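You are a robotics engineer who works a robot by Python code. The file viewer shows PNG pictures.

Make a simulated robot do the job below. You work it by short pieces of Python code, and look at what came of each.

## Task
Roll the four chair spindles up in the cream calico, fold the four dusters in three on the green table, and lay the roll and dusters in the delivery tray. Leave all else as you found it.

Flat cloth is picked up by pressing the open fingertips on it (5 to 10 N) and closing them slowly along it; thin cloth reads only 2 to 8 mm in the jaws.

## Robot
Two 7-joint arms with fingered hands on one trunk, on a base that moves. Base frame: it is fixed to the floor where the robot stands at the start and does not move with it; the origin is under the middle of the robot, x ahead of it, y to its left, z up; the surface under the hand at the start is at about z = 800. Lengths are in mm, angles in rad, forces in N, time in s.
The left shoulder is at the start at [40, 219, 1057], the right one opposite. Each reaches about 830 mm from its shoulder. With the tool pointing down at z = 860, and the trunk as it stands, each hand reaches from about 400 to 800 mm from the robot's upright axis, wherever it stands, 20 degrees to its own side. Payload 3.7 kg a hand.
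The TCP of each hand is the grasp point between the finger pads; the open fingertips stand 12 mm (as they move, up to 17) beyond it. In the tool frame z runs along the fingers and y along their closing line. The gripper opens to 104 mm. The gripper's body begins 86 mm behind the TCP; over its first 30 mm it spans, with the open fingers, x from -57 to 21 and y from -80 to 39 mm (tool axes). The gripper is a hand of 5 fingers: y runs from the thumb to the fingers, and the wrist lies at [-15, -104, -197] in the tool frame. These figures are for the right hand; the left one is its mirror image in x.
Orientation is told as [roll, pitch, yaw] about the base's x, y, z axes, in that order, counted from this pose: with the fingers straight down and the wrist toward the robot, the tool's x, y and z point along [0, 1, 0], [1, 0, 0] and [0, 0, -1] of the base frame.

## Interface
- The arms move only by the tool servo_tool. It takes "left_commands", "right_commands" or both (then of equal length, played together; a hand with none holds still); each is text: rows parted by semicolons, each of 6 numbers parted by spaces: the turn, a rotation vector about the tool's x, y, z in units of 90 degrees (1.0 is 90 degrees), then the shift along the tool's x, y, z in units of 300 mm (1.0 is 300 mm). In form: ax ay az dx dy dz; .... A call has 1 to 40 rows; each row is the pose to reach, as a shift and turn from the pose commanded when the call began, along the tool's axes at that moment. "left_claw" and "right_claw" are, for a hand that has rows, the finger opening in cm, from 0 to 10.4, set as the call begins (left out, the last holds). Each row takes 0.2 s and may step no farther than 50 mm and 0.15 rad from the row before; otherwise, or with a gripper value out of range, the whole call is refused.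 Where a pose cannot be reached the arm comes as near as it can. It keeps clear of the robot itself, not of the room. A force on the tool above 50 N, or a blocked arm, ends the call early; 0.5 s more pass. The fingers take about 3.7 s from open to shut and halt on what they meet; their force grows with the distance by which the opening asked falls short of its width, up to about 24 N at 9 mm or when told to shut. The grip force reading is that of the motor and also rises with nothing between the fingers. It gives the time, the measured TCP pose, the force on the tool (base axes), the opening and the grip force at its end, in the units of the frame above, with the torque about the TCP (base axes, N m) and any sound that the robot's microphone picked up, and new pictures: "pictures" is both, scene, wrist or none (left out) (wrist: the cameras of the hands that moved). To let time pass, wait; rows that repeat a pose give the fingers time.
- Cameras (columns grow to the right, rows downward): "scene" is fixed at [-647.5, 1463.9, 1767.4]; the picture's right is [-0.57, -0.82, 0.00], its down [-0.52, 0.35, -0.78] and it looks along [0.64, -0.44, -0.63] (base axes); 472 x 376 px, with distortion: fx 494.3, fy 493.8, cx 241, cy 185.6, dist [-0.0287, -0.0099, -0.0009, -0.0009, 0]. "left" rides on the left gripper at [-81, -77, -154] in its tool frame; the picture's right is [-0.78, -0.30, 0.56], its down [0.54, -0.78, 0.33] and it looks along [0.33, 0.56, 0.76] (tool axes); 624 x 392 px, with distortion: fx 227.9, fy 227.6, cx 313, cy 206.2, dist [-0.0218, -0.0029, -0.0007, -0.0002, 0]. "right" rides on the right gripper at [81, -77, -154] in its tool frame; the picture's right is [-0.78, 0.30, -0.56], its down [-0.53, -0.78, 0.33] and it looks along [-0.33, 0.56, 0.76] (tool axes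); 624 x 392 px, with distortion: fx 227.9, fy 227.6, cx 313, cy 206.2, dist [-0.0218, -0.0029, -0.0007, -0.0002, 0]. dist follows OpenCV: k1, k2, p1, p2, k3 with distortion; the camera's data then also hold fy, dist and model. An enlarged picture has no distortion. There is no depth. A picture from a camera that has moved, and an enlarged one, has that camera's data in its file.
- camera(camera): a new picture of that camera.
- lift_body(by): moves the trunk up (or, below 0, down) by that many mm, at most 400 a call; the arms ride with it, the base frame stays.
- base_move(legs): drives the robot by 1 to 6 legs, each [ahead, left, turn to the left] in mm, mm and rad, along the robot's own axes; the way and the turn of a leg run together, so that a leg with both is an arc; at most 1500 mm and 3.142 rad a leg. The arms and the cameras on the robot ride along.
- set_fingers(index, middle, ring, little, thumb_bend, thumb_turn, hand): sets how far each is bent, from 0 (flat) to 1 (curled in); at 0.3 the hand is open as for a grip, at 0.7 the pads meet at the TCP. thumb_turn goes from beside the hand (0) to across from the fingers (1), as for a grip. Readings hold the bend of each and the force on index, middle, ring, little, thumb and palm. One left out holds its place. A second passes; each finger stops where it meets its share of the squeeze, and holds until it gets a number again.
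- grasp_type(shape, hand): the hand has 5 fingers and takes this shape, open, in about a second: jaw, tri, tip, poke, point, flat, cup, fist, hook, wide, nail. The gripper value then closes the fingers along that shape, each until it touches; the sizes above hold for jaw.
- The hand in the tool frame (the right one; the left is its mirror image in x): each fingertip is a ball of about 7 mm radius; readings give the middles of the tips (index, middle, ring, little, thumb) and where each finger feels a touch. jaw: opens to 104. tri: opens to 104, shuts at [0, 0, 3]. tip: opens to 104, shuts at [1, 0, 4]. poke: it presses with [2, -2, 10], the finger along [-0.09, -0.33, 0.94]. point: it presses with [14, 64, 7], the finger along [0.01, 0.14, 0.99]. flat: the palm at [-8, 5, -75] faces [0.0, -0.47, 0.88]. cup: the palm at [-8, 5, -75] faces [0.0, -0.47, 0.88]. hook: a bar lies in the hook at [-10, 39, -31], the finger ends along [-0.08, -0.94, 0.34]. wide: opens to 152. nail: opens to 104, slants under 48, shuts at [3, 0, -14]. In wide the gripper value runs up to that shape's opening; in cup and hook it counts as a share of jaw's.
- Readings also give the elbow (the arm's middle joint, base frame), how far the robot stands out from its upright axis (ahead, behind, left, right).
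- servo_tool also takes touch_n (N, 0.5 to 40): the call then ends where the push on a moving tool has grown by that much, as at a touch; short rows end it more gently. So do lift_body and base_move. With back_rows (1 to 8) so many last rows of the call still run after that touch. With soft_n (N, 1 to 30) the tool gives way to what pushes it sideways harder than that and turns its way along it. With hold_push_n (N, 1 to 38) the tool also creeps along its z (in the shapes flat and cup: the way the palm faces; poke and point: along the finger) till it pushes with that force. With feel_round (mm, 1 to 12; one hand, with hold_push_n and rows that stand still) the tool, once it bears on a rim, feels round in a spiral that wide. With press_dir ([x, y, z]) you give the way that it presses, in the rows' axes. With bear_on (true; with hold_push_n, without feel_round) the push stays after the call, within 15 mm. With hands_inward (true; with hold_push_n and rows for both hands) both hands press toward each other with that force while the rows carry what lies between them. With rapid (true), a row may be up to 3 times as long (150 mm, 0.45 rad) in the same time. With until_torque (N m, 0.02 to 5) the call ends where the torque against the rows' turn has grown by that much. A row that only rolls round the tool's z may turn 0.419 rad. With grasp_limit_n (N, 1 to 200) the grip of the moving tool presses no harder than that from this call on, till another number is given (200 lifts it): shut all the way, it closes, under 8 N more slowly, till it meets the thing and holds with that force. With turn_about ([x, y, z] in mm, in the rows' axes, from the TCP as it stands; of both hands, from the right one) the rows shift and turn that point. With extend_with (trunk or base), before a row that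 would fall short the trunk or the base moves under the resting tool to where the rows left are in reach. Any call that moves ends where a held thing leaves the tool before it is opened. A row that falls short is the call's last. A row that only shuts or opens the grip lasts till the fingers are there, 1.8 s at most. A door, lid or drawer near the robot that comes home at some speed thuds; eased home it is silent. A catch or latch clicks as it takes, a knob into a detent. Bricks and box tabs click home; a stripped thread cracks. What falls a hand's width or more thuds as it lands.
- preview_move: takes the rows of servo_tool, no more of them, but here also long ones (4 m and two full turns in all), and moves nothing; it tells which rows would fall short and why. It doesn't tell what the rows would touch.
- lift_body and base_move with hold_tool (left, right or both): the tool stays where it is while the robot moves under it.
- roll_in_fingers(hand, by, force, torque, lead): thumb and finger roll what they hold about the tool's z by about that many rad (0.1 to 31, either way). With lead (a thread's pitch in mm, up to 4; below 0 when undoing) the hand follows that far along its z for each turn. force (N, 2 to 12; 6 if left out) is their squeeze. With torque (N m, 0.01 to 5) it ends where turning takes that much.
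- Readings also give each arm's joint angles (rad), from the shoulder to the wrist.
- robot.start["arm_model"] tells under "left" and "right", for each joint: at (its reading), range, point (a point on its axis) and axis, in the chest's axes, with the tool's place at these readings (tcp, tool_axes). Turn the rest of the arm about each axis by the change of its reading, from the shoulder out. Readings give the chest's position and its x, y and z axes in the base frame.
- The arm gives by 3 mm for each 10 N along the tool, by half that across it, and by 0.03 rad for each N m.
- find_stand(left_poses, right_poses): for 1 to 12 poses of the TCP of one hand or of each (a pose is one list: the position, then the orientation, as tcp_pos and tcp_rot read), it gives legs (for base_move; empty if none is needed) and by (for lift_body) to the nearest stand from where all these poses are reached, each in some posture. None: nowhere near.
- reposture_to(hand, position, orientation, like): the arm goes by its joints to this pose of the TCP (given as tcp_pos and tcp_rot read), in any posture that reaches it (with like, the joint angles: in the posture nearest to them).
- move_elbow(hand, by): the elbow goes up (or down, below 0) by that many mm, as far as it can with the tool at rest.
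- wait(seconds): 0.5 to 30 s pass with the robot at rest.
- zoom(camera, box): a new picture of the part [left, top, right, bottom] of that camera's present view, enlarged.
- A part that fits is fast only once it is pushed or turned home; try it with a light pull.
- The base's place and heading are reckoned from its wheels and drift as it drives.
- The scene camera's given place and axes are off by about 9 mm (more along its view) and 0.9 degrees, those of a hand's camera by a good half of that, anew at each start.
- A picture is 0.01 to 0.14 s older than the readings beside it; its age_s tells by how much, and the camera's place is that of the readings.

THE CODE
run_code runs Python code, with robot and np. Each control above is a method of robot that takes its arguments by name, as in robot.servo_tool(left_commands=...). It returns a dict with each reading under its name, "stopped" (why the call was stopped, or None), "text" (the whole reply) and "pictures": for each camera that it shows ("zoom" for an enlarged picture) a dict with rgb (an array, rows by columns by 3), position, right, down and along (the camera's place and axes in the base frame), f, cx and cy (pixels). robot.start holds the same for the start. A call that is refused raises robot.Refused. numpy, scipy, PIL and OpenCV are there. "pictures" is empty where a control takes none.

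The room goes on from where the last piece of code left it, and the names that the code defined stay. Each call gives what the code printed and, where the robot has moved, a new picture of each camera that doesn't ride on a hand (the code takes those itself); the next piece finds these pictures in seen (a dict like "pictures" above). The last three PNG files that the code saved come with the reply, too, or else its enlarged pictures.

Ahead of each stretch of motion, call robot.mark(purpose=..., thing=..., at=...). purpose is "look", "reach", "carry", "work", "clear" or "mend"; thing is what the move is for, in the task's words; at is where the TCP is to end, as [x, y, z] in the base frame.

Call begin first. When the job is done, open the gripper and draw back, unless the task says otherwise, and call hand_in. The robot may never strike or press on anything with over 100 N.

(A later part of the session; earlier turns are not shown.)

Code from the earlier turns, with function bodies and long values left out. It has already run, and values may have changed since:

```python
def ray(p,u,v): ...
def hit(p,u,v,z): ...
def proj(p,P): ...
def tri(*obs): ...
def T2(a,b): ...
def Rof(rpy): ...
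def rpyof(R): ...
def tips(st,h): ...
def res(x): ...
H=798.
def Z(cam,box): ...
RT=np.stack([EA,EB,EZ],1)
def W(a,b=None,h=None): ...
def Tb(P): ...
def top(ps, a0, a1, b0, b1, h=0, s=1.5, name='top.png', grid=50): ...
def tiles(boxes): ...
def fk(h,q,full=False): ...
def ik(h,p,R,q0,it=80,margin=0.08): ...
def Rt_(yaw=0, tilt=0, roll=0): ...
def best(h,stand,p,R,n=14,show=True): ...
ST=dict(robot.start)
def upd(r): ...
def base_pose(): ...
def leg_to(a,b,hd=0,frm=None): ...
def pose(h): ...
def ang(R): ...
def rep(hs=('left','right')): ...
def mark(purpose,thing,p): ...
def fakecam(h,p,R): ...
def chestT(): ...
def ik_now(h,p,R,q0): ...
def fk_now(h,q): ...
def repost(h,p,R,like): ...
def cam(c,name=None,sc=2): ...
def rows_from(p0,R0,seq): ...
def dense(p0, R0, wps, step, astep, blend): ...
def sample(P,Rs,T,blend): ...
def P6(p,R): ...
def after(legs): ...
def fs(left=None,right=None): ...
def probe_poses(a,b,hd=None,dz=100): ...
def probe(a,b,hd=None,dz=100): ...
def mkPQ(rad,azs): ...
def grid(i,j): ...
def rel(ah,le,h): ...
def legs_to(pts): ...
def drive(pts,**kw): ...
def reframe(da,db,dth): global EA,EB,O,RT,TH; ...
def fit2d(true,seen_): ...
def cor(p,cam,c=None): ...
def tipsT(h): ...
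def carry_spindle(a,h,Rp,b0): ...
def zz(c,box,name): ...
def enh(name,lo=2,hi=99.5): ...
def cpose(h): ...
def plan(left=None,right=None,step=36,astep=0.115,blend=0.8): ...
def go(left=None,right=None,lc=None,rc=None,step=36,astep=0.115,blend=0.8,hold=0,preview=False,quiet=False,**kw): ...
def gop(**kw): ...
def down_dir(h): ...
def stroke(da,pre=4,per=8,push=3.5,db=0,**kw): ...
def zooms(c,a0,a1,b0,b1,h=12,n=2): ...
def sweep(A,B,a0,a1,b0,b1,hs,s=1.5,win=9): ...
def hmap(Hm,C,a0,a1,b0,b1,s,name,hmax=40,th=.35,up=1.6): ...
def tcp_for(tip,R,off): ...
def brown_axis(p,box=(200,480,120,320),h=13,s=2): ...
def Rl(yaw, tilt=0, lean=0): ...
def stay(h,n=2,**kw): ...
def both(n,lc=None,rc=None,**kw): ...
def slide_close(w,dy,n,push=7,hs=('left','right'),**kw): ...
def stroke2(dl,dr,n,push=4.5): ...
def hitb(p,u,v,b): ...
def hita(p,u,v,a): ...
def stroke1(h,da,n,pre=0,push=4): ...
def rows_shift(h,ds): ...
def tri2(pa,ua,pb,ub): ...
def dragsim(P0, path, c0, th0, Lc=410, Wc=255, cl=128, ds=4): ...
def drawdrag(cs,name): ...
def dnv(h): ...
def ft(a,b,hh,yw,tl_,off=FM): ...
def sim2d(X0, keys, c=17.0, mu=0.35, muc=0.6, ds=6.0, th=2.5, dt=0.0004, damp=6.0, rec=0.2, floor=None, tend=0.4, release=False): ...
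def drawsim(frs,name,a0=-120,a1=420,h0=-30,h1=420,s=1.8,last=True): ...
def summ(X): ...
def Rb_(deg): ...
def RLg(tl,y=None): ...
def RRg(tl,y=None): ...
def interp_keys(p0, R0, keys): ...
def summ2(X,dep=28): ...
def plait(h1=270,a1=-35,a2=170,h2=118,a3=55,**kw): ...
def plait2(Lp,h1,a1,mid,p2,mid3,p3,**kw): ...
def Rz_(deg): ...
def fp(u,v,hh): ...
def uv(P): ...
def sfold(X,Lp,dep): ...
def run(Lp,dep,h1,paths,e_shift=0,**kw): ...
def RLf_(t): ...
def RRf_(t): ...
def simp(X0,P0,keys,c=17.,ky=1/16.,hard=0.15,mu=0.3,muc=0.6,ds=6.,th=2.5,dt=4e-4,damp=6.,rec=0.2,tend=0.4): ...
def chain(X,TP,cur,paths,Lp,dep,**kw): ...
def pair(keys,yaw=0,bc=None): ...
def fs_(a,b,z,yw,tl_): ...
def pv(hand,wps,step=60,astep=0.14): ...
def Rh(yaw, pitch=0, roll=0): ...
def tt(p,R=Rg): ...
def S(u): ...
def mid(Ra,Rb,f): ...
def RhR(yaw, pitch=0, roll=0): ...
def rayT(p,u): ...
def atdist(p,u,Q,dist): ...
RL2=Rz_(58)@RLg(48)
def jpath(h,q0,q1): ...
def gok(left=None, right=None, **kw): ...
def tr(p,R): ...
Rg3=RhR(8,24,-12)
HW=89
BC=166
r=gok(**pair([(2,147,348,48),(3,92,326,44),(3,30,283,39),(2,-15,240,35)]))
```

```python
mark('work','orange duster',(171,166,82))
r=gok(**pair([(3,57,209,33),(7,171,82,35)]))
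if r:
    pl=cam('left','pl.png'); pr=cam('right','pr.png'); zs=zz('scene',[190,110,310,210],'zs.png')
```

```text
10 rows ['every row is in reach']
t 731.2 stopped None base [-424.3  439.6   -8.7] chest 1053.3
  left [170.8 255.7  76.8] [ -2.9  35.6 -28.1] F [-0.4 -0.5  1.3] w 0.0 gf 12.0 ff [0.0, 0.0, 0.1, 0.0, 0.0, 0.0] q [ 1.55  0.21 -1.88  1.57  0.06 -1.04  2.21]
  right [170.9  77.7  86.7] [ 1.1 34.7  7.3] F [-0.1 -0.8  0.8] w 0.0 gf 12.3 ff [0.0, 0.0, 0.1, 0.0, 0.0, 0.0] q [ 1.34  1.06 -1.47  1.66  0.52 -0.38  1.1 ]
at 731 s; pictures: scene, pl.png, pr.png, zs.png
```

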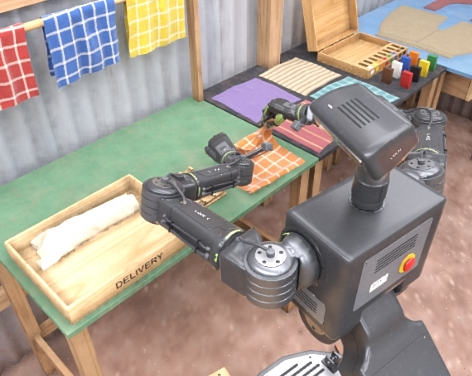

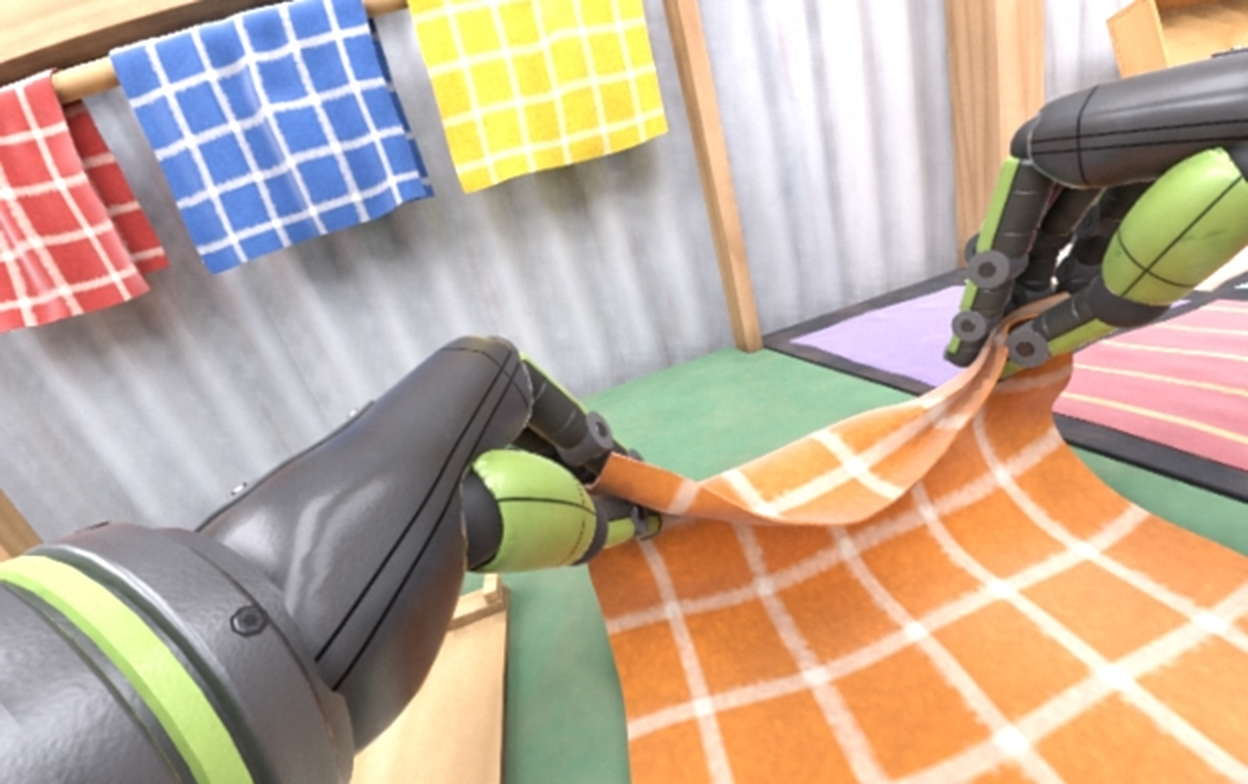

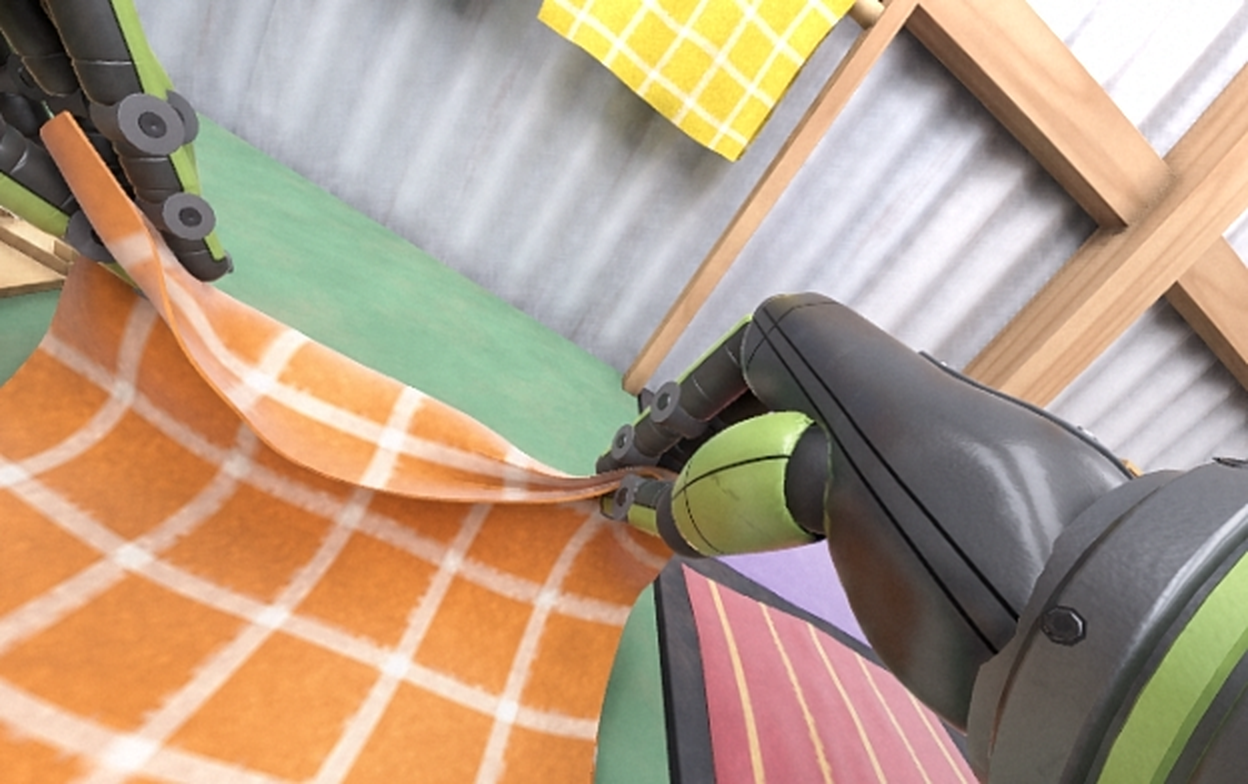

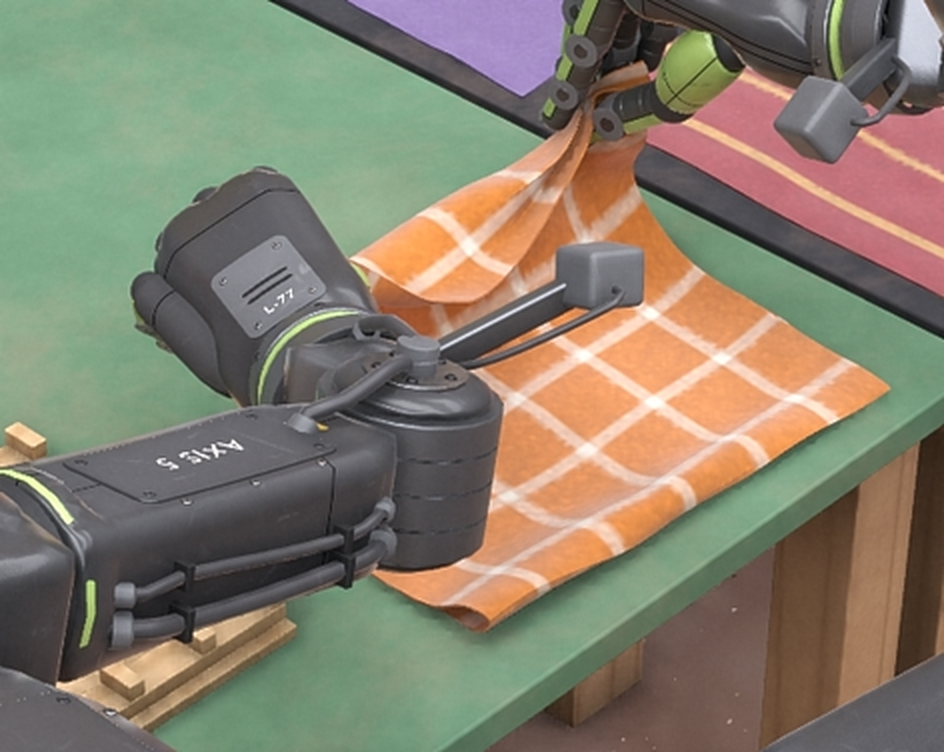

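```python
print([Tb(hit(zs,u/2,v/2,H+h)).round(0) for u,v,h in [(888,386,3),(487,630,3),(835,405,10),(535,580,10),(722,356,4),(650,307,4)]])
mark('work','orange duster',(80,166,30))
bl,br=BC+HW,BC-HW
r=gok(left=[(3,(130,bl,66),RLg(40)),(4,(86,bl,30),RLg(47))],right=[(3,(124,br,73),RRg(40)),(4,(77,br,30),RRg(47))])
if r:
    pl=cam('left','pl.png'); pr=cam('right','pr.png'); zs=zz('scene',[200,115,320,215],'zs.png')
```

```text
[array([17., 50.,  3.]), array([ 32., 290.,   3.]), array([20., 84., 10.]), array([ 34., 260.,  10.]), array([83., 84.,  4.]), array([130.,  77.,   4.])]
7 rows ['every row is in reach']
t 733.8 stopped None base [-424.2  439.6   -8.7] chest 1052.4
  left [ 85.3 255.1  30.6] [ -3.9  47.4 -26.8] F [ 0.2 -0.5  1.5] w 0.0 gf 12.2 ff [0.0, 0.0, 0.0, 0.1, 0.0, 0.0] q [ 1.39  0.15 -2.01  1.76 -0.3  -1.42  2.29]
  right [76.8 76.6 31.1] [ 1.5 47.1  7. ] F [-0.3 -0.6  1.1] w 0.0 gf 11.8 ff [0.0, 0.1, 0.0, 0.0, 0.0, 0.0] q [ 0.41  1.19 -0.76  1.93 -0.59 -0.34  1.84]
at 736 s; pictures: scene, pl.png, pr.png, zs.png
```

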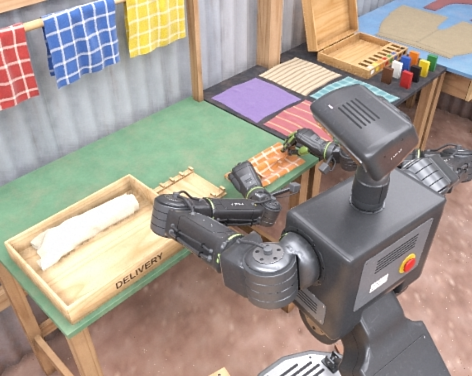

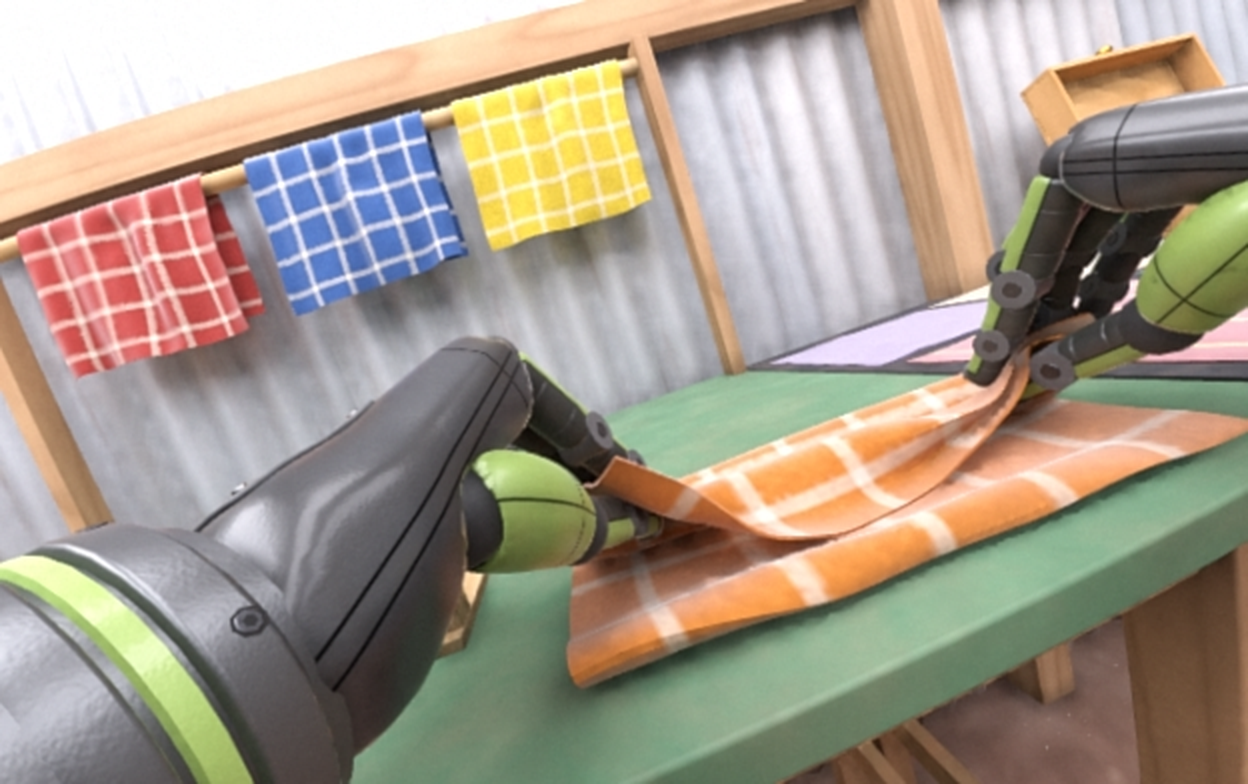

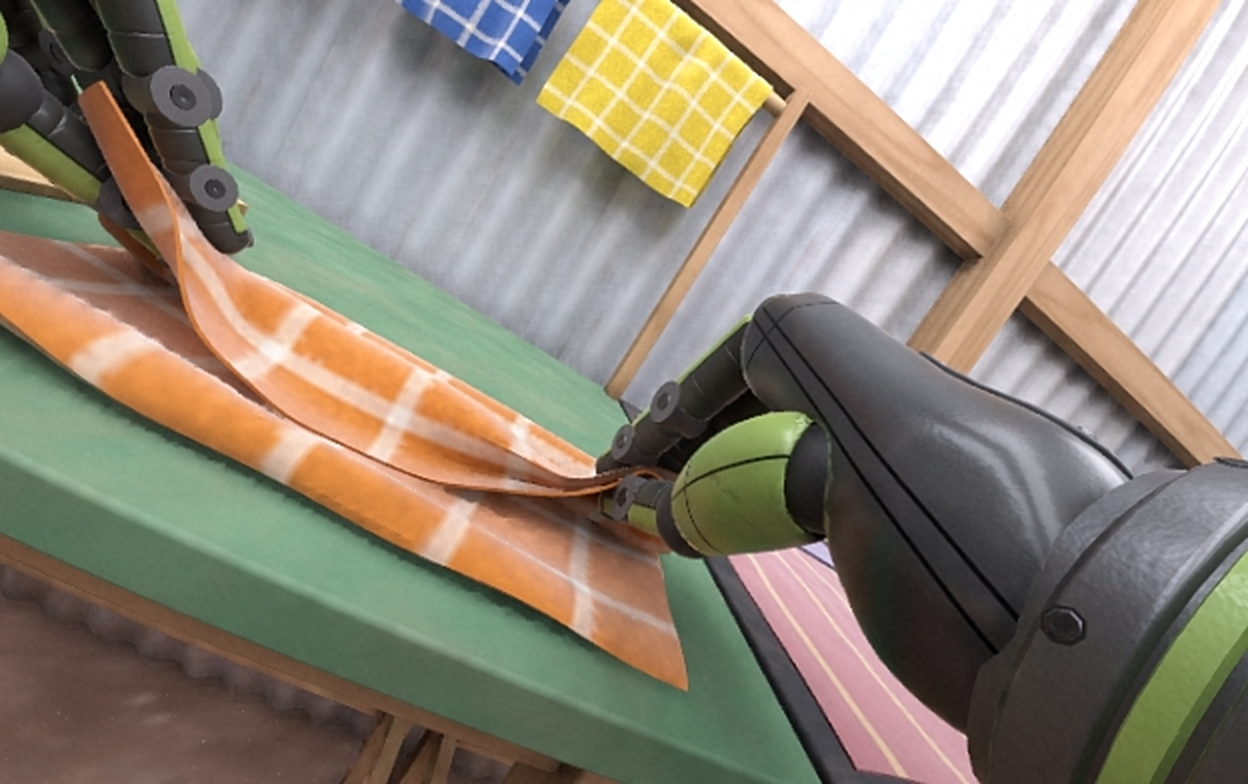

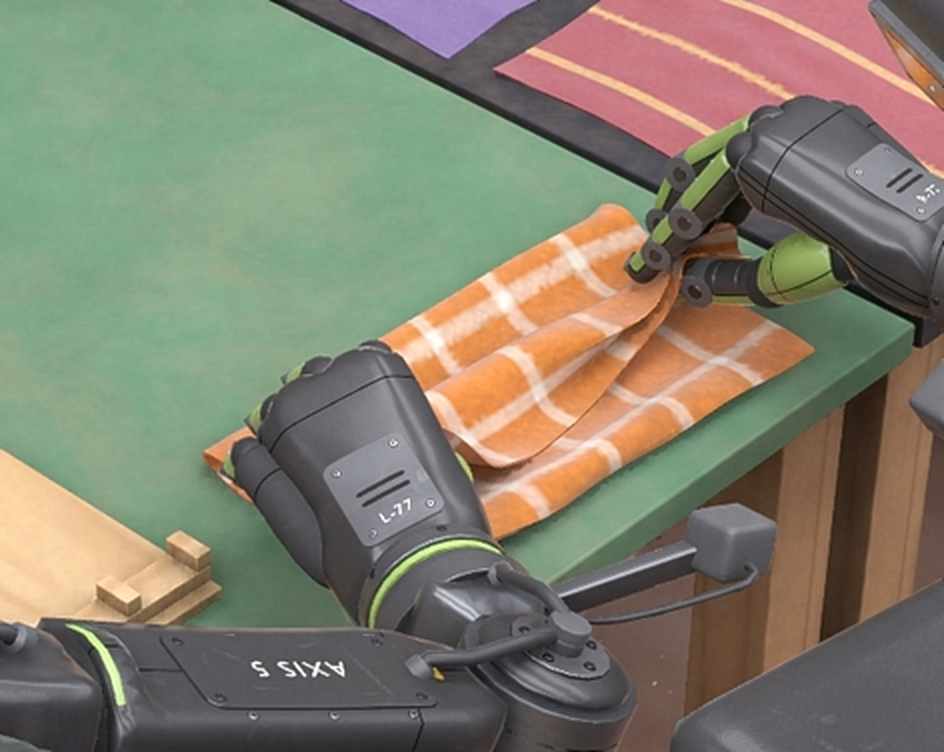

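```python
def hT(p,u,h): return Tb(hit(p,u[0]/2,u[1]/2,H+h)).round(0)
print('scene fold1',hT(zs,(815,348),3),hT(zs,(620,470),3),hT(zs,(500,537),3))
print('scene fold2',hT(zs,(612,205),16),hT(zs,(490,272),16),hT(zs,(385,337),16),hT(zs,(204,455),8), 'table corner',hT(zs,(912,320),0))
print('hand fold1',hT(pr,(687,690),3),hT(pr,(440,563),3),hT(pr,(90,380),3),hT(pl,(582,687),3),hT(pl,(815,608),3),hT(pl,(1075,503),3))
print('hem s3',tri2(pl,(897,508),pr,(377,458)),'s4',tri2(pl,(785,538),pr,(245,378)),'c1s3',tri2(pl,(868,488),pr,(398,428)),'c1s4',tri2(pl,(762,515),pr,(272,352)),'top',tri2(pl,(835,440),pr,(422,375)))
print(tipsT('left').round(0),tipsT('right').round(0))
zl=zz('left',[270,170,470,320],'zl.png'); zr=zz('right',[180,170,380,330],'zr.png')
```

```text
scene fold1 [17. 49.  3.] [ 23. 173.   3.] [ 30. 240.   3.]
scene fold2 [140.  41.  16.] [145. 118.  16.] [145. 185.  16.] [151. 289.   8.] table corner [1. 0. 0.]
hand fold1 [14. 48.  3.] [ 20. 128.   3.] [ 26. 222.   3.] [ 32. 289.   3.] [ 22. 218.   3.] [ 16. 132.   3.]
hem s3 (array([ 58., 162.,   2.]), 2.5) s4 (array([ 58., 207.,   6.]), 0.1) c1s3 (array([ 71., 163.,   8.]), 4.3) c1s4 (array([ 70., 209.,  13.]), 0.7) top (array([ 79., 166.,  28.]), 2.4)
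[[ 90. 247.  33.]
 [ 95. 261.  26.]
 [ 97. 279.  20.]
 [ 95. 299.  26.]
 [ 84. 253.  24.]] [[80. 85. 31.]
 [83. 67. 27.]
 [81. 49. 28.]
 [74. 33. 36.]
 [75. 77. 23.]]
at 739 s; pictures: zl.png, zr.png
```

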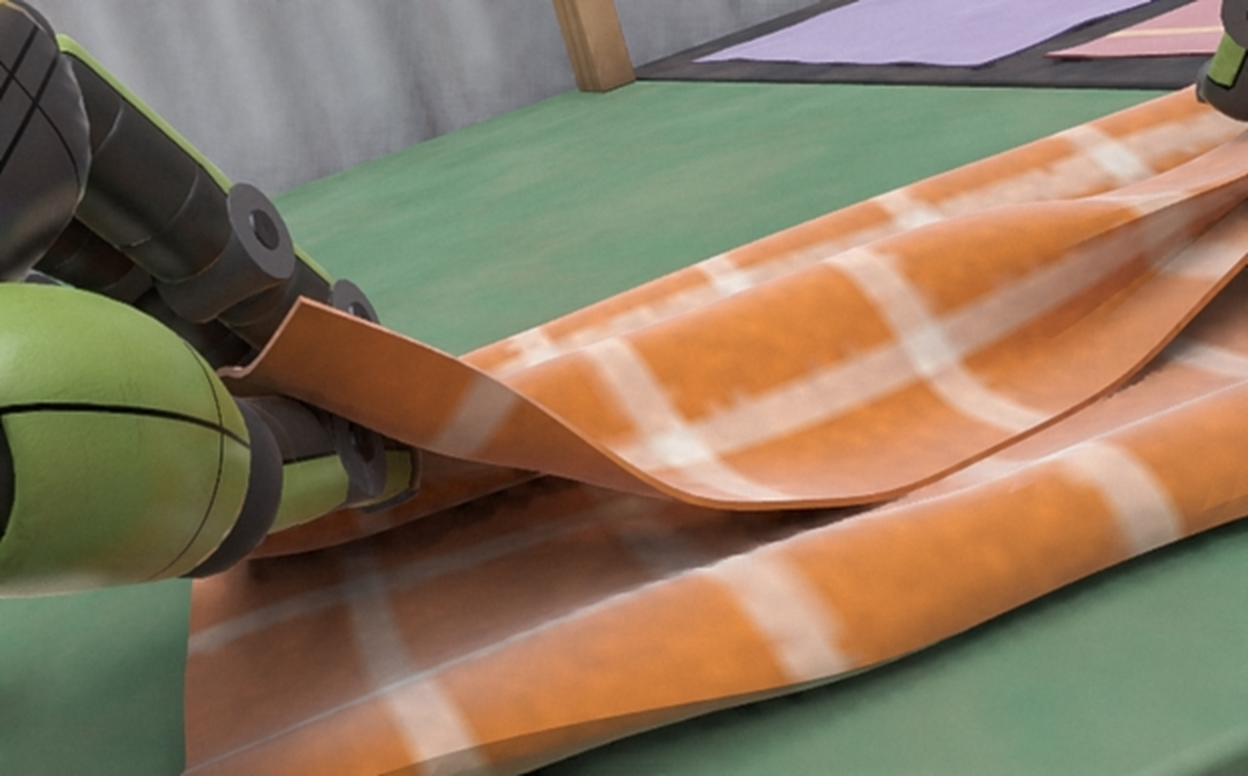

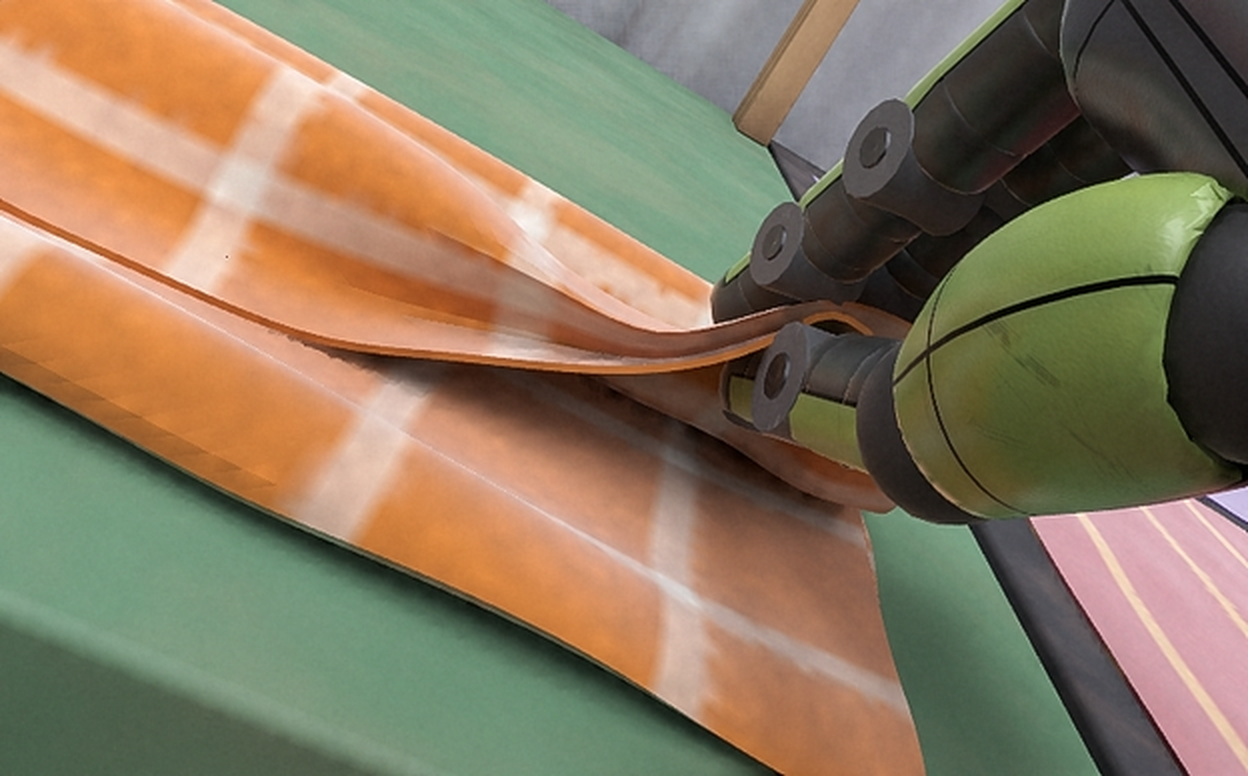

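```python
r=gok(left=[(2,(78,bl+1,43),RLg(52)),(2,(70,bl+1,28),RLg(50))],right=[(2,(59,br-1,43),RRg(52)),(2,(52,br-1,25),RRg(50))])
if r:
    pl=cam('left','pl.png'); pr=cam('right','pr.png'); zs=zz('scene',[210,120,330,220],'zs.png')
```

```text
4 rows ['every row is in reach']
t 740.6 stopped None base [-424.2  439.6   -8.7] chest 1052.6
  left [ 69.2 256.8  28.8] [ -3.9  50.4 -26.9] F [-0.3 -0.9  1.7] w 0.0 gf 12.2 ff [0.0, 0.0, 0.0, 0.1, 0.1, 0.0] q [ 1.32  0.15 -1.99  1.78 -0.4  -1.48  2.24]
  right [52.6 75.6 26. ] [ 1.6 50.   6.7] F [-0.3  0.1  1.6] w 0.0 gf 12.2 ff [0.1, 0.0, 0.1, 0.0, 0.0, 0.1] q [ 0.15  1.18 -0.54  1.98 -0.84 -0.33  2.01]
at 741 s; pictures: scene, pl.png, pr.png, zs.png
```

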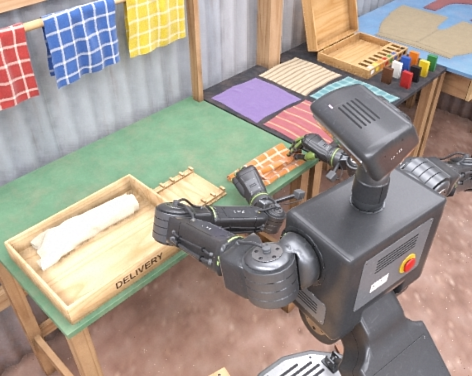

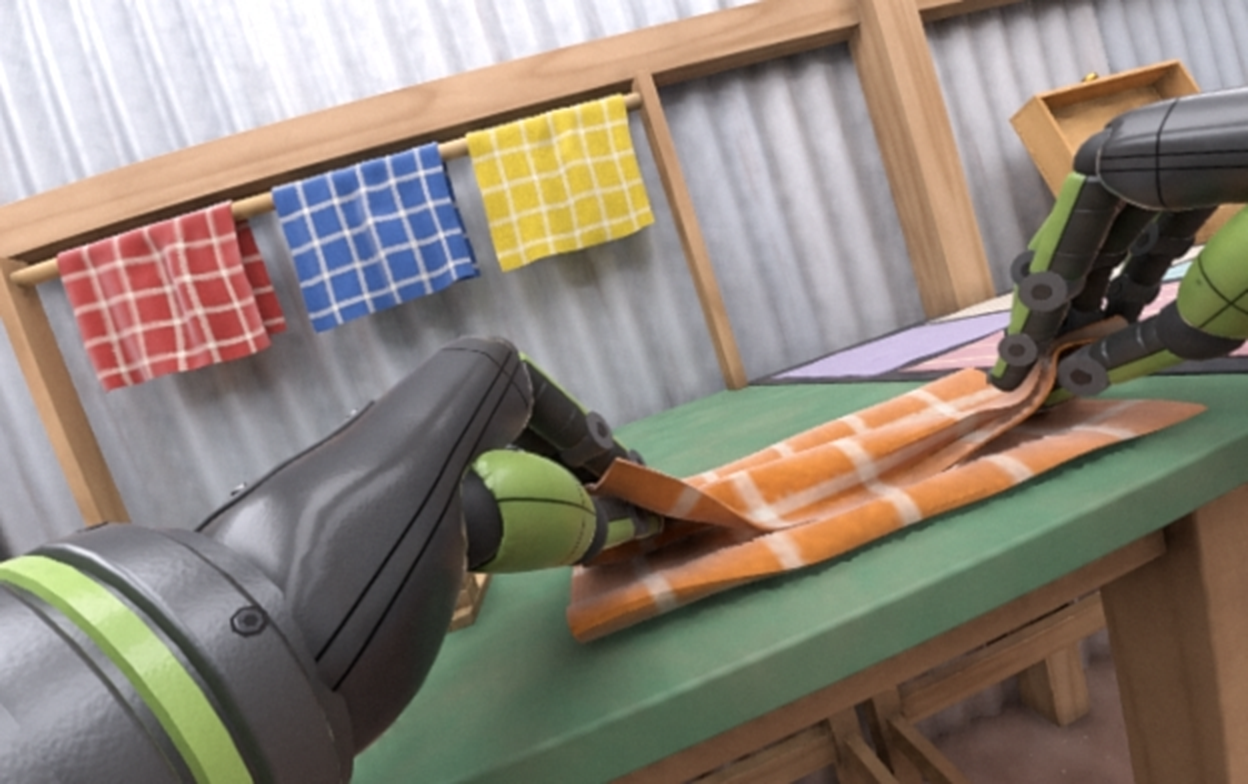

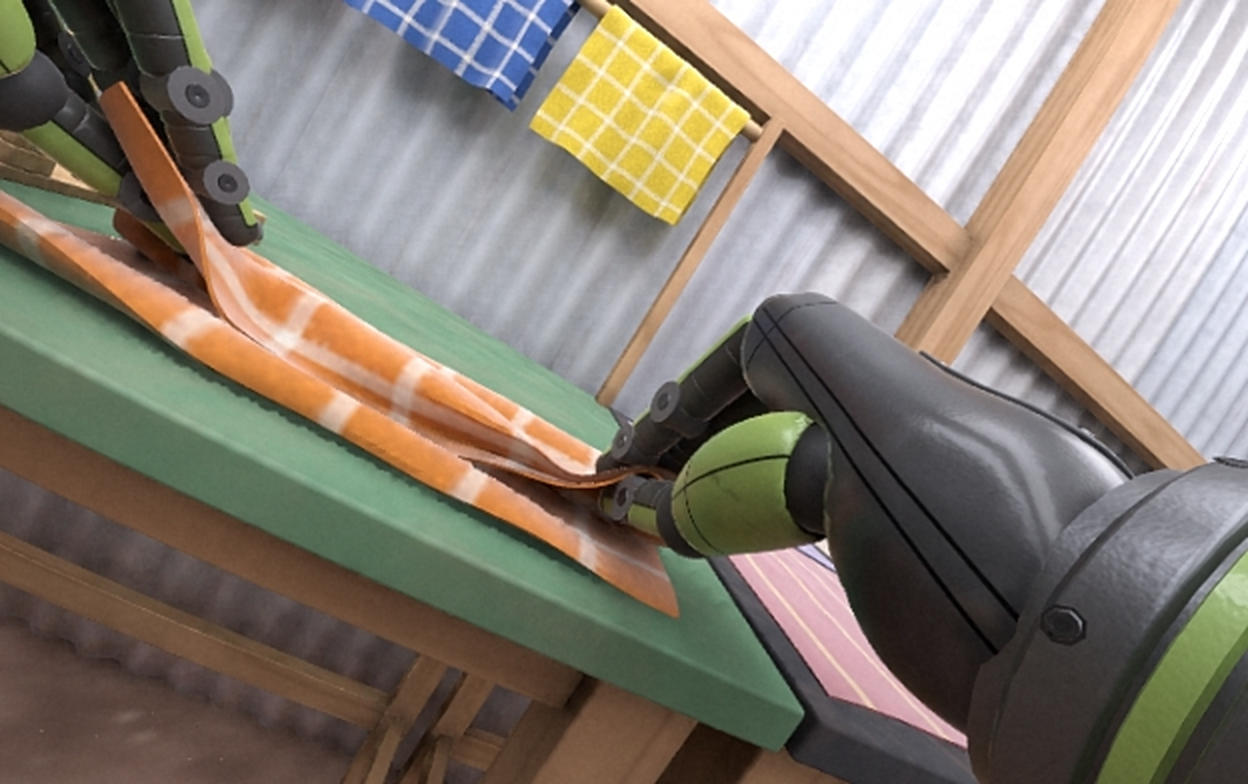

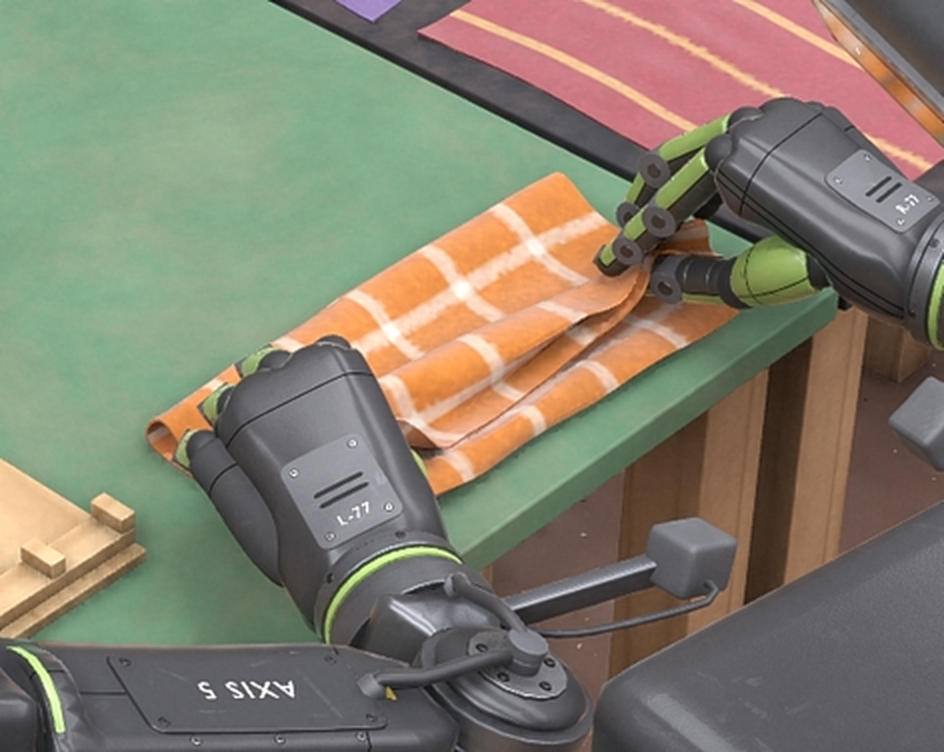

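```python
F0={h:np.array(ST[h+'_force'])@RT for h in ('left','right')}
print('scene fold2',hT(zs,(560,173),16),hT(zs,(350,292),16),hT(zs,(147,430),10))
print('hand fold1',hT(pr,(678,617),3),hT(pr,(470,503),3),hT(pl,(582,642),3),hT(pl,(905,527),3))
r=gok(left=[(3,(76,bl,20),RLg(48))],right=[(3,(58,br,17),RRg(48))])
print({h:(np.array(ST[h+'_force'])@RT-F0[h]).round(1) for h in F0}); print(tipsT('left').round(0),tipsT('right').round(0))
```

```text
scene fold2 [129.  37.  16.] [136. 169.  16.] [138. 292.  10.]
hand fold1 [15. 48.  3.] [ 23. 127.   3.] [ 32. 289.   3.] [ 19. 178.   3.]
3 rows ['every row is in reach']
t 741.7 stopped None base [-424.2  439.6   -8.7] chest 1052.4
  left [ 75.4 255.3  21.6] [ -3.7  48.7 -27.2] F [-0.6 -1.5  5.8] w 0.0 gf 12.1 ff [0.1, 0.1, 0.0, 0.1, 0.0, 0.0] q [ 1.32  0.16 -1.98  1.76 -0.39 -1.44  2.25]
  right [58.2 76.4 19.6] [ 1.6 48.   6.9] F [ 0.3 -0.1  5.6] w 0.0 gf 11.9 ff [0.1, 0.0, 0.0, 0.1, 0.0, 0.0] q [ 0.23  1.18 -0.62  1.96 -0.74 -0.33  1.94]
{'left': array([-0.3, -0.6,  4.1]), 'right': array([ 0.6, -0.1,  4. ])}
[[ 79. 248.  24.]
 [ 85. 261.  17.]
 [ 87. 279.  12.]
 [ 85. 299.  17.]
 [ 75. 253.  15.]] [[62. 85. 20.]
 [64. 66. 16.]
 [62. 49. 17.]
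 [55. 33. 25.]
 [56. 77. 12.]]
at 742 s; pictures: scene
```

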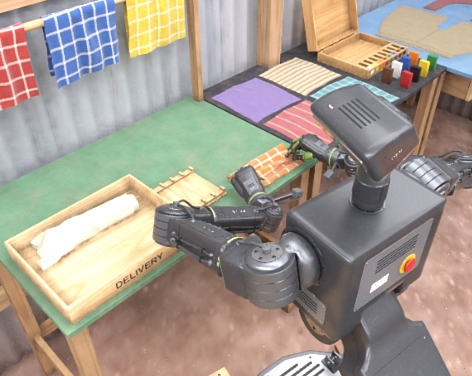

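```python
mark('work','orange duster',(17,166,17))
r=gok(left=[(1,(76,bl,18.7),RLg(48)),(4,(19,bl,18.7),RLg(48))],right=[(1,(58,br,15.7),RRg(48)),(4,(15,br,15.7),RRg(48))])
print({h:(np.array(ST[h+'_force'])@RT-F0[h]).round(1) for h in F0})
pl=cam('left','pl.png'); pr=cam('right','pr.png'); zs=zz('scene',[210,120,330,220],'zs.png')
```

```text
5 rows ['every row is in reach']
t 743.3 stopped None base [-424.2  439.6   -8.7] chest 1052.3
  left [ 18.6 254.7  19.2] [ -3.7  48.7 -27.2] F [ 0.2 -0.6  2.7] w 0.0 gf 12.1 ff [0.0, 0.1, 0.0, 0.1, 0.0, 0.0] q [ 1.26  0.12 -1.99  1.88 -0.42 -1.61  2.19]
  right [15.1 75.9 16.9] [ 1.5 47.9  6.9] F [-0.1  0.1  2. ] w 0.0 gf 11.9 ff [0.0, 0.0, 0.0, 0.0, 0.0, 0.0] q [-0.04  1.28 -0.46  2.08 -0.93 -0.39  2.14]
{'left': array([0.4, 0.2, 1. ]), 'right': array([0.2, 0.1, 0.4])}
at 743 s; pictures: scene, pl.png, pr.png, zs.png
```

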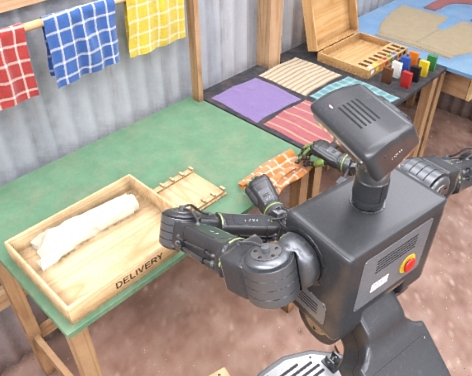

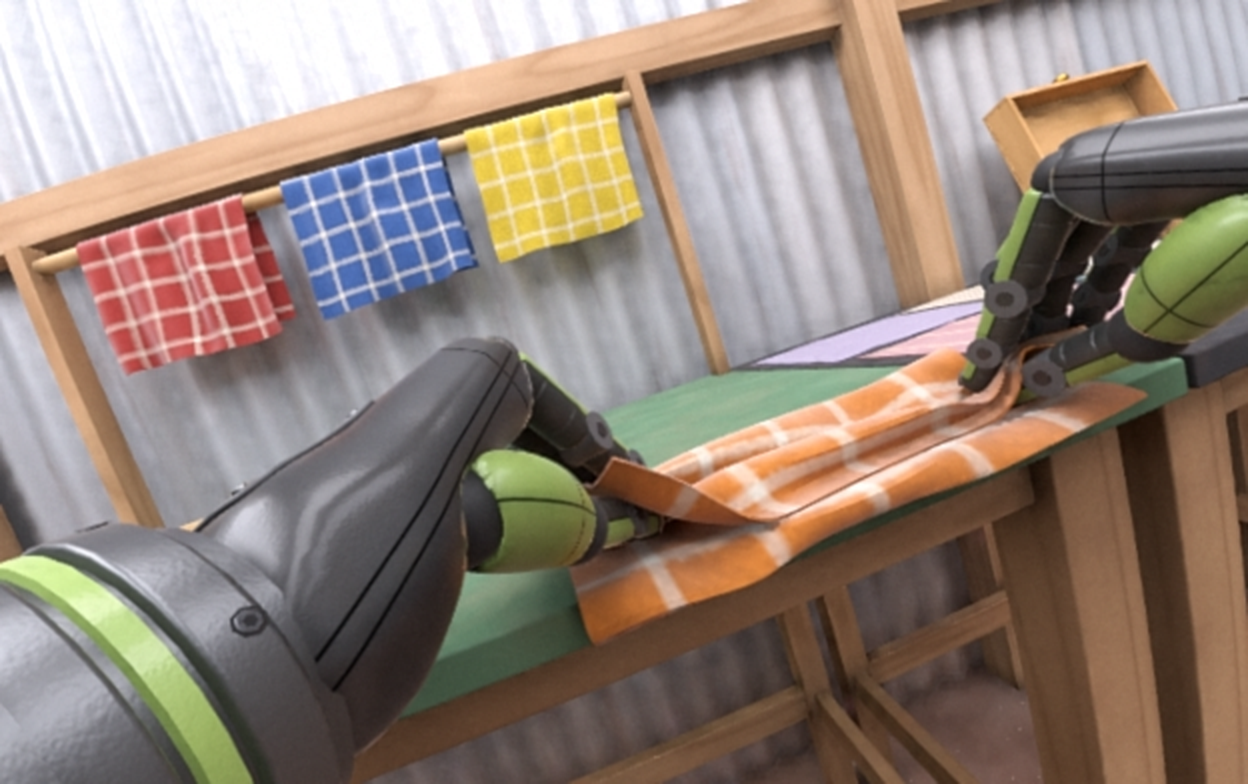

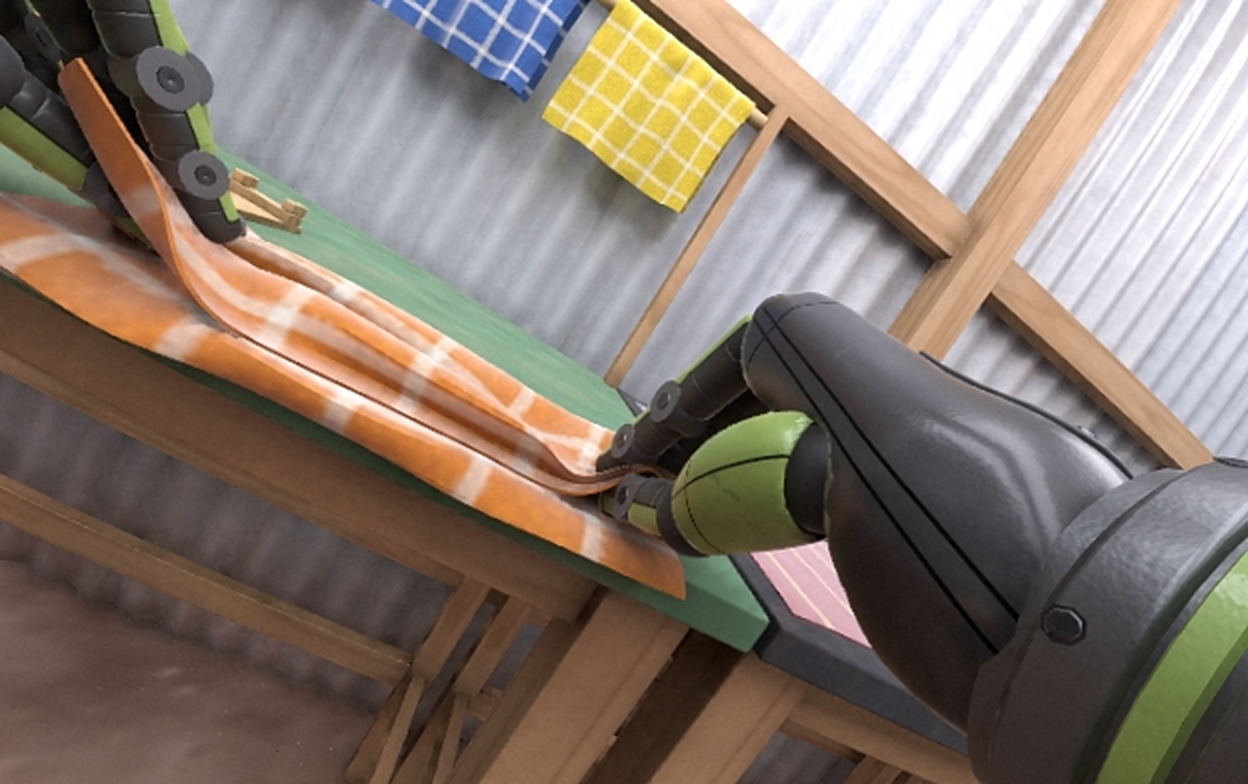

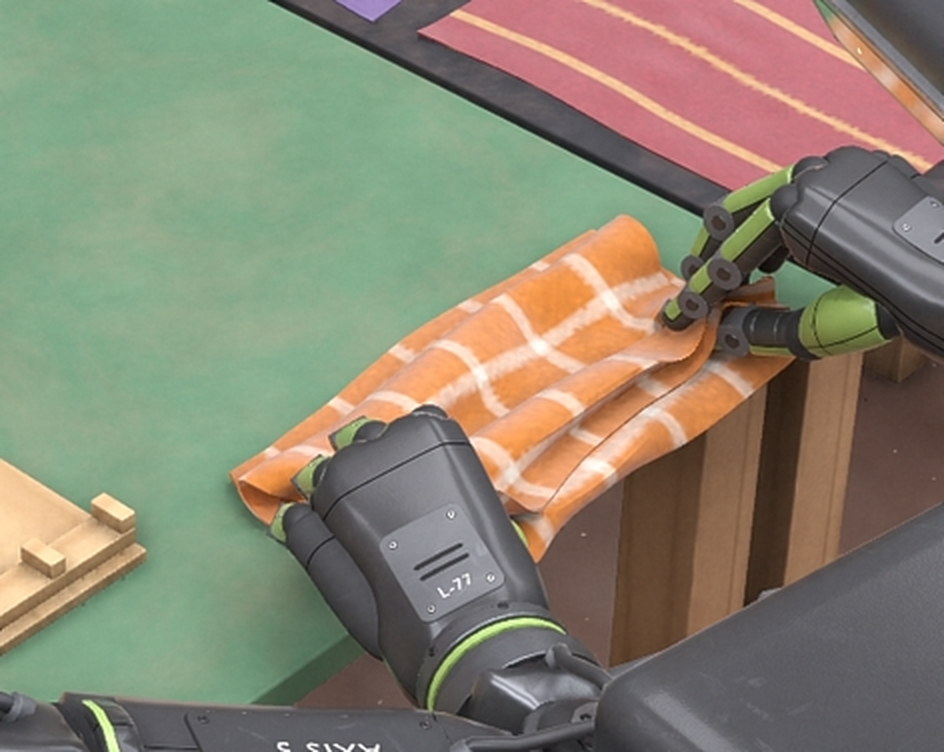

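```python
for k,(a,b) in {'cornerR':((1145,395),(685,598)),'s1':((1078,428),(592,560)),'s2':((985,475),(465,503)),'s3':((880,512),(335,430)),'s4':((782,565),(168,358)),'s5':((678,610),(10,268)),'hem s4':((775,520),(255,340)),'hem s3':((875,478),(405,413))}.items(): print(k,tri2(pl,a,pr,b))
print('table corner',tri2(pl,(1185,359),pr,(768,616)))
print('far',hT(zs,(625,215),22),hT(zs,(595,230),2),hT(zs,(400,345),2),hT(zs,(232,474),2))
print(tipsT('left').round(0),tipsT('right').round(0))
zr=zz('right',[240,200,400,330],'zr.png'); zl=zz('left',[250,200,420,340],'zl.png')
```

```text
cornerR (array([-13.,  44.,  -5.]), 4.7)
s1 (array([-16.,  83.,  -5.]), 2.9)
s2 (array([-17., 129.,  -7.]), 2.9)
s3 (array([-16., 173.,  -5.]), 2.1)
s4 (array([-23., 216.,  -5.]), 1.5)
s5 (array([-28., 254.,  -1.]), 2.6)
hem s4 (array([ -6., 208.,   4.]), 3.4)
hem s3 (array([ -0., 161.,   2.]), 5.8)
table corner (array([-3.,  3., -2.]), 7.0)
far [82. 50. 22.] [102.  45.   2.] [108. 168.   2.] [ 99. 281.   2.]
[[ 23. 247.  22.]
 [ 29. 261.  14.]
 [ 30. 279.  10.]
 [ 29. 298.  15.]
 [ 18. 254.  12.]] [[19. 84. 17.]
 [21. 66. 13.]
 [19. 48. 14.]
 [12. 32. 22.]
 [13. 77.  9.]]
at 743 s; pictures: zr.png, zl.png
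```

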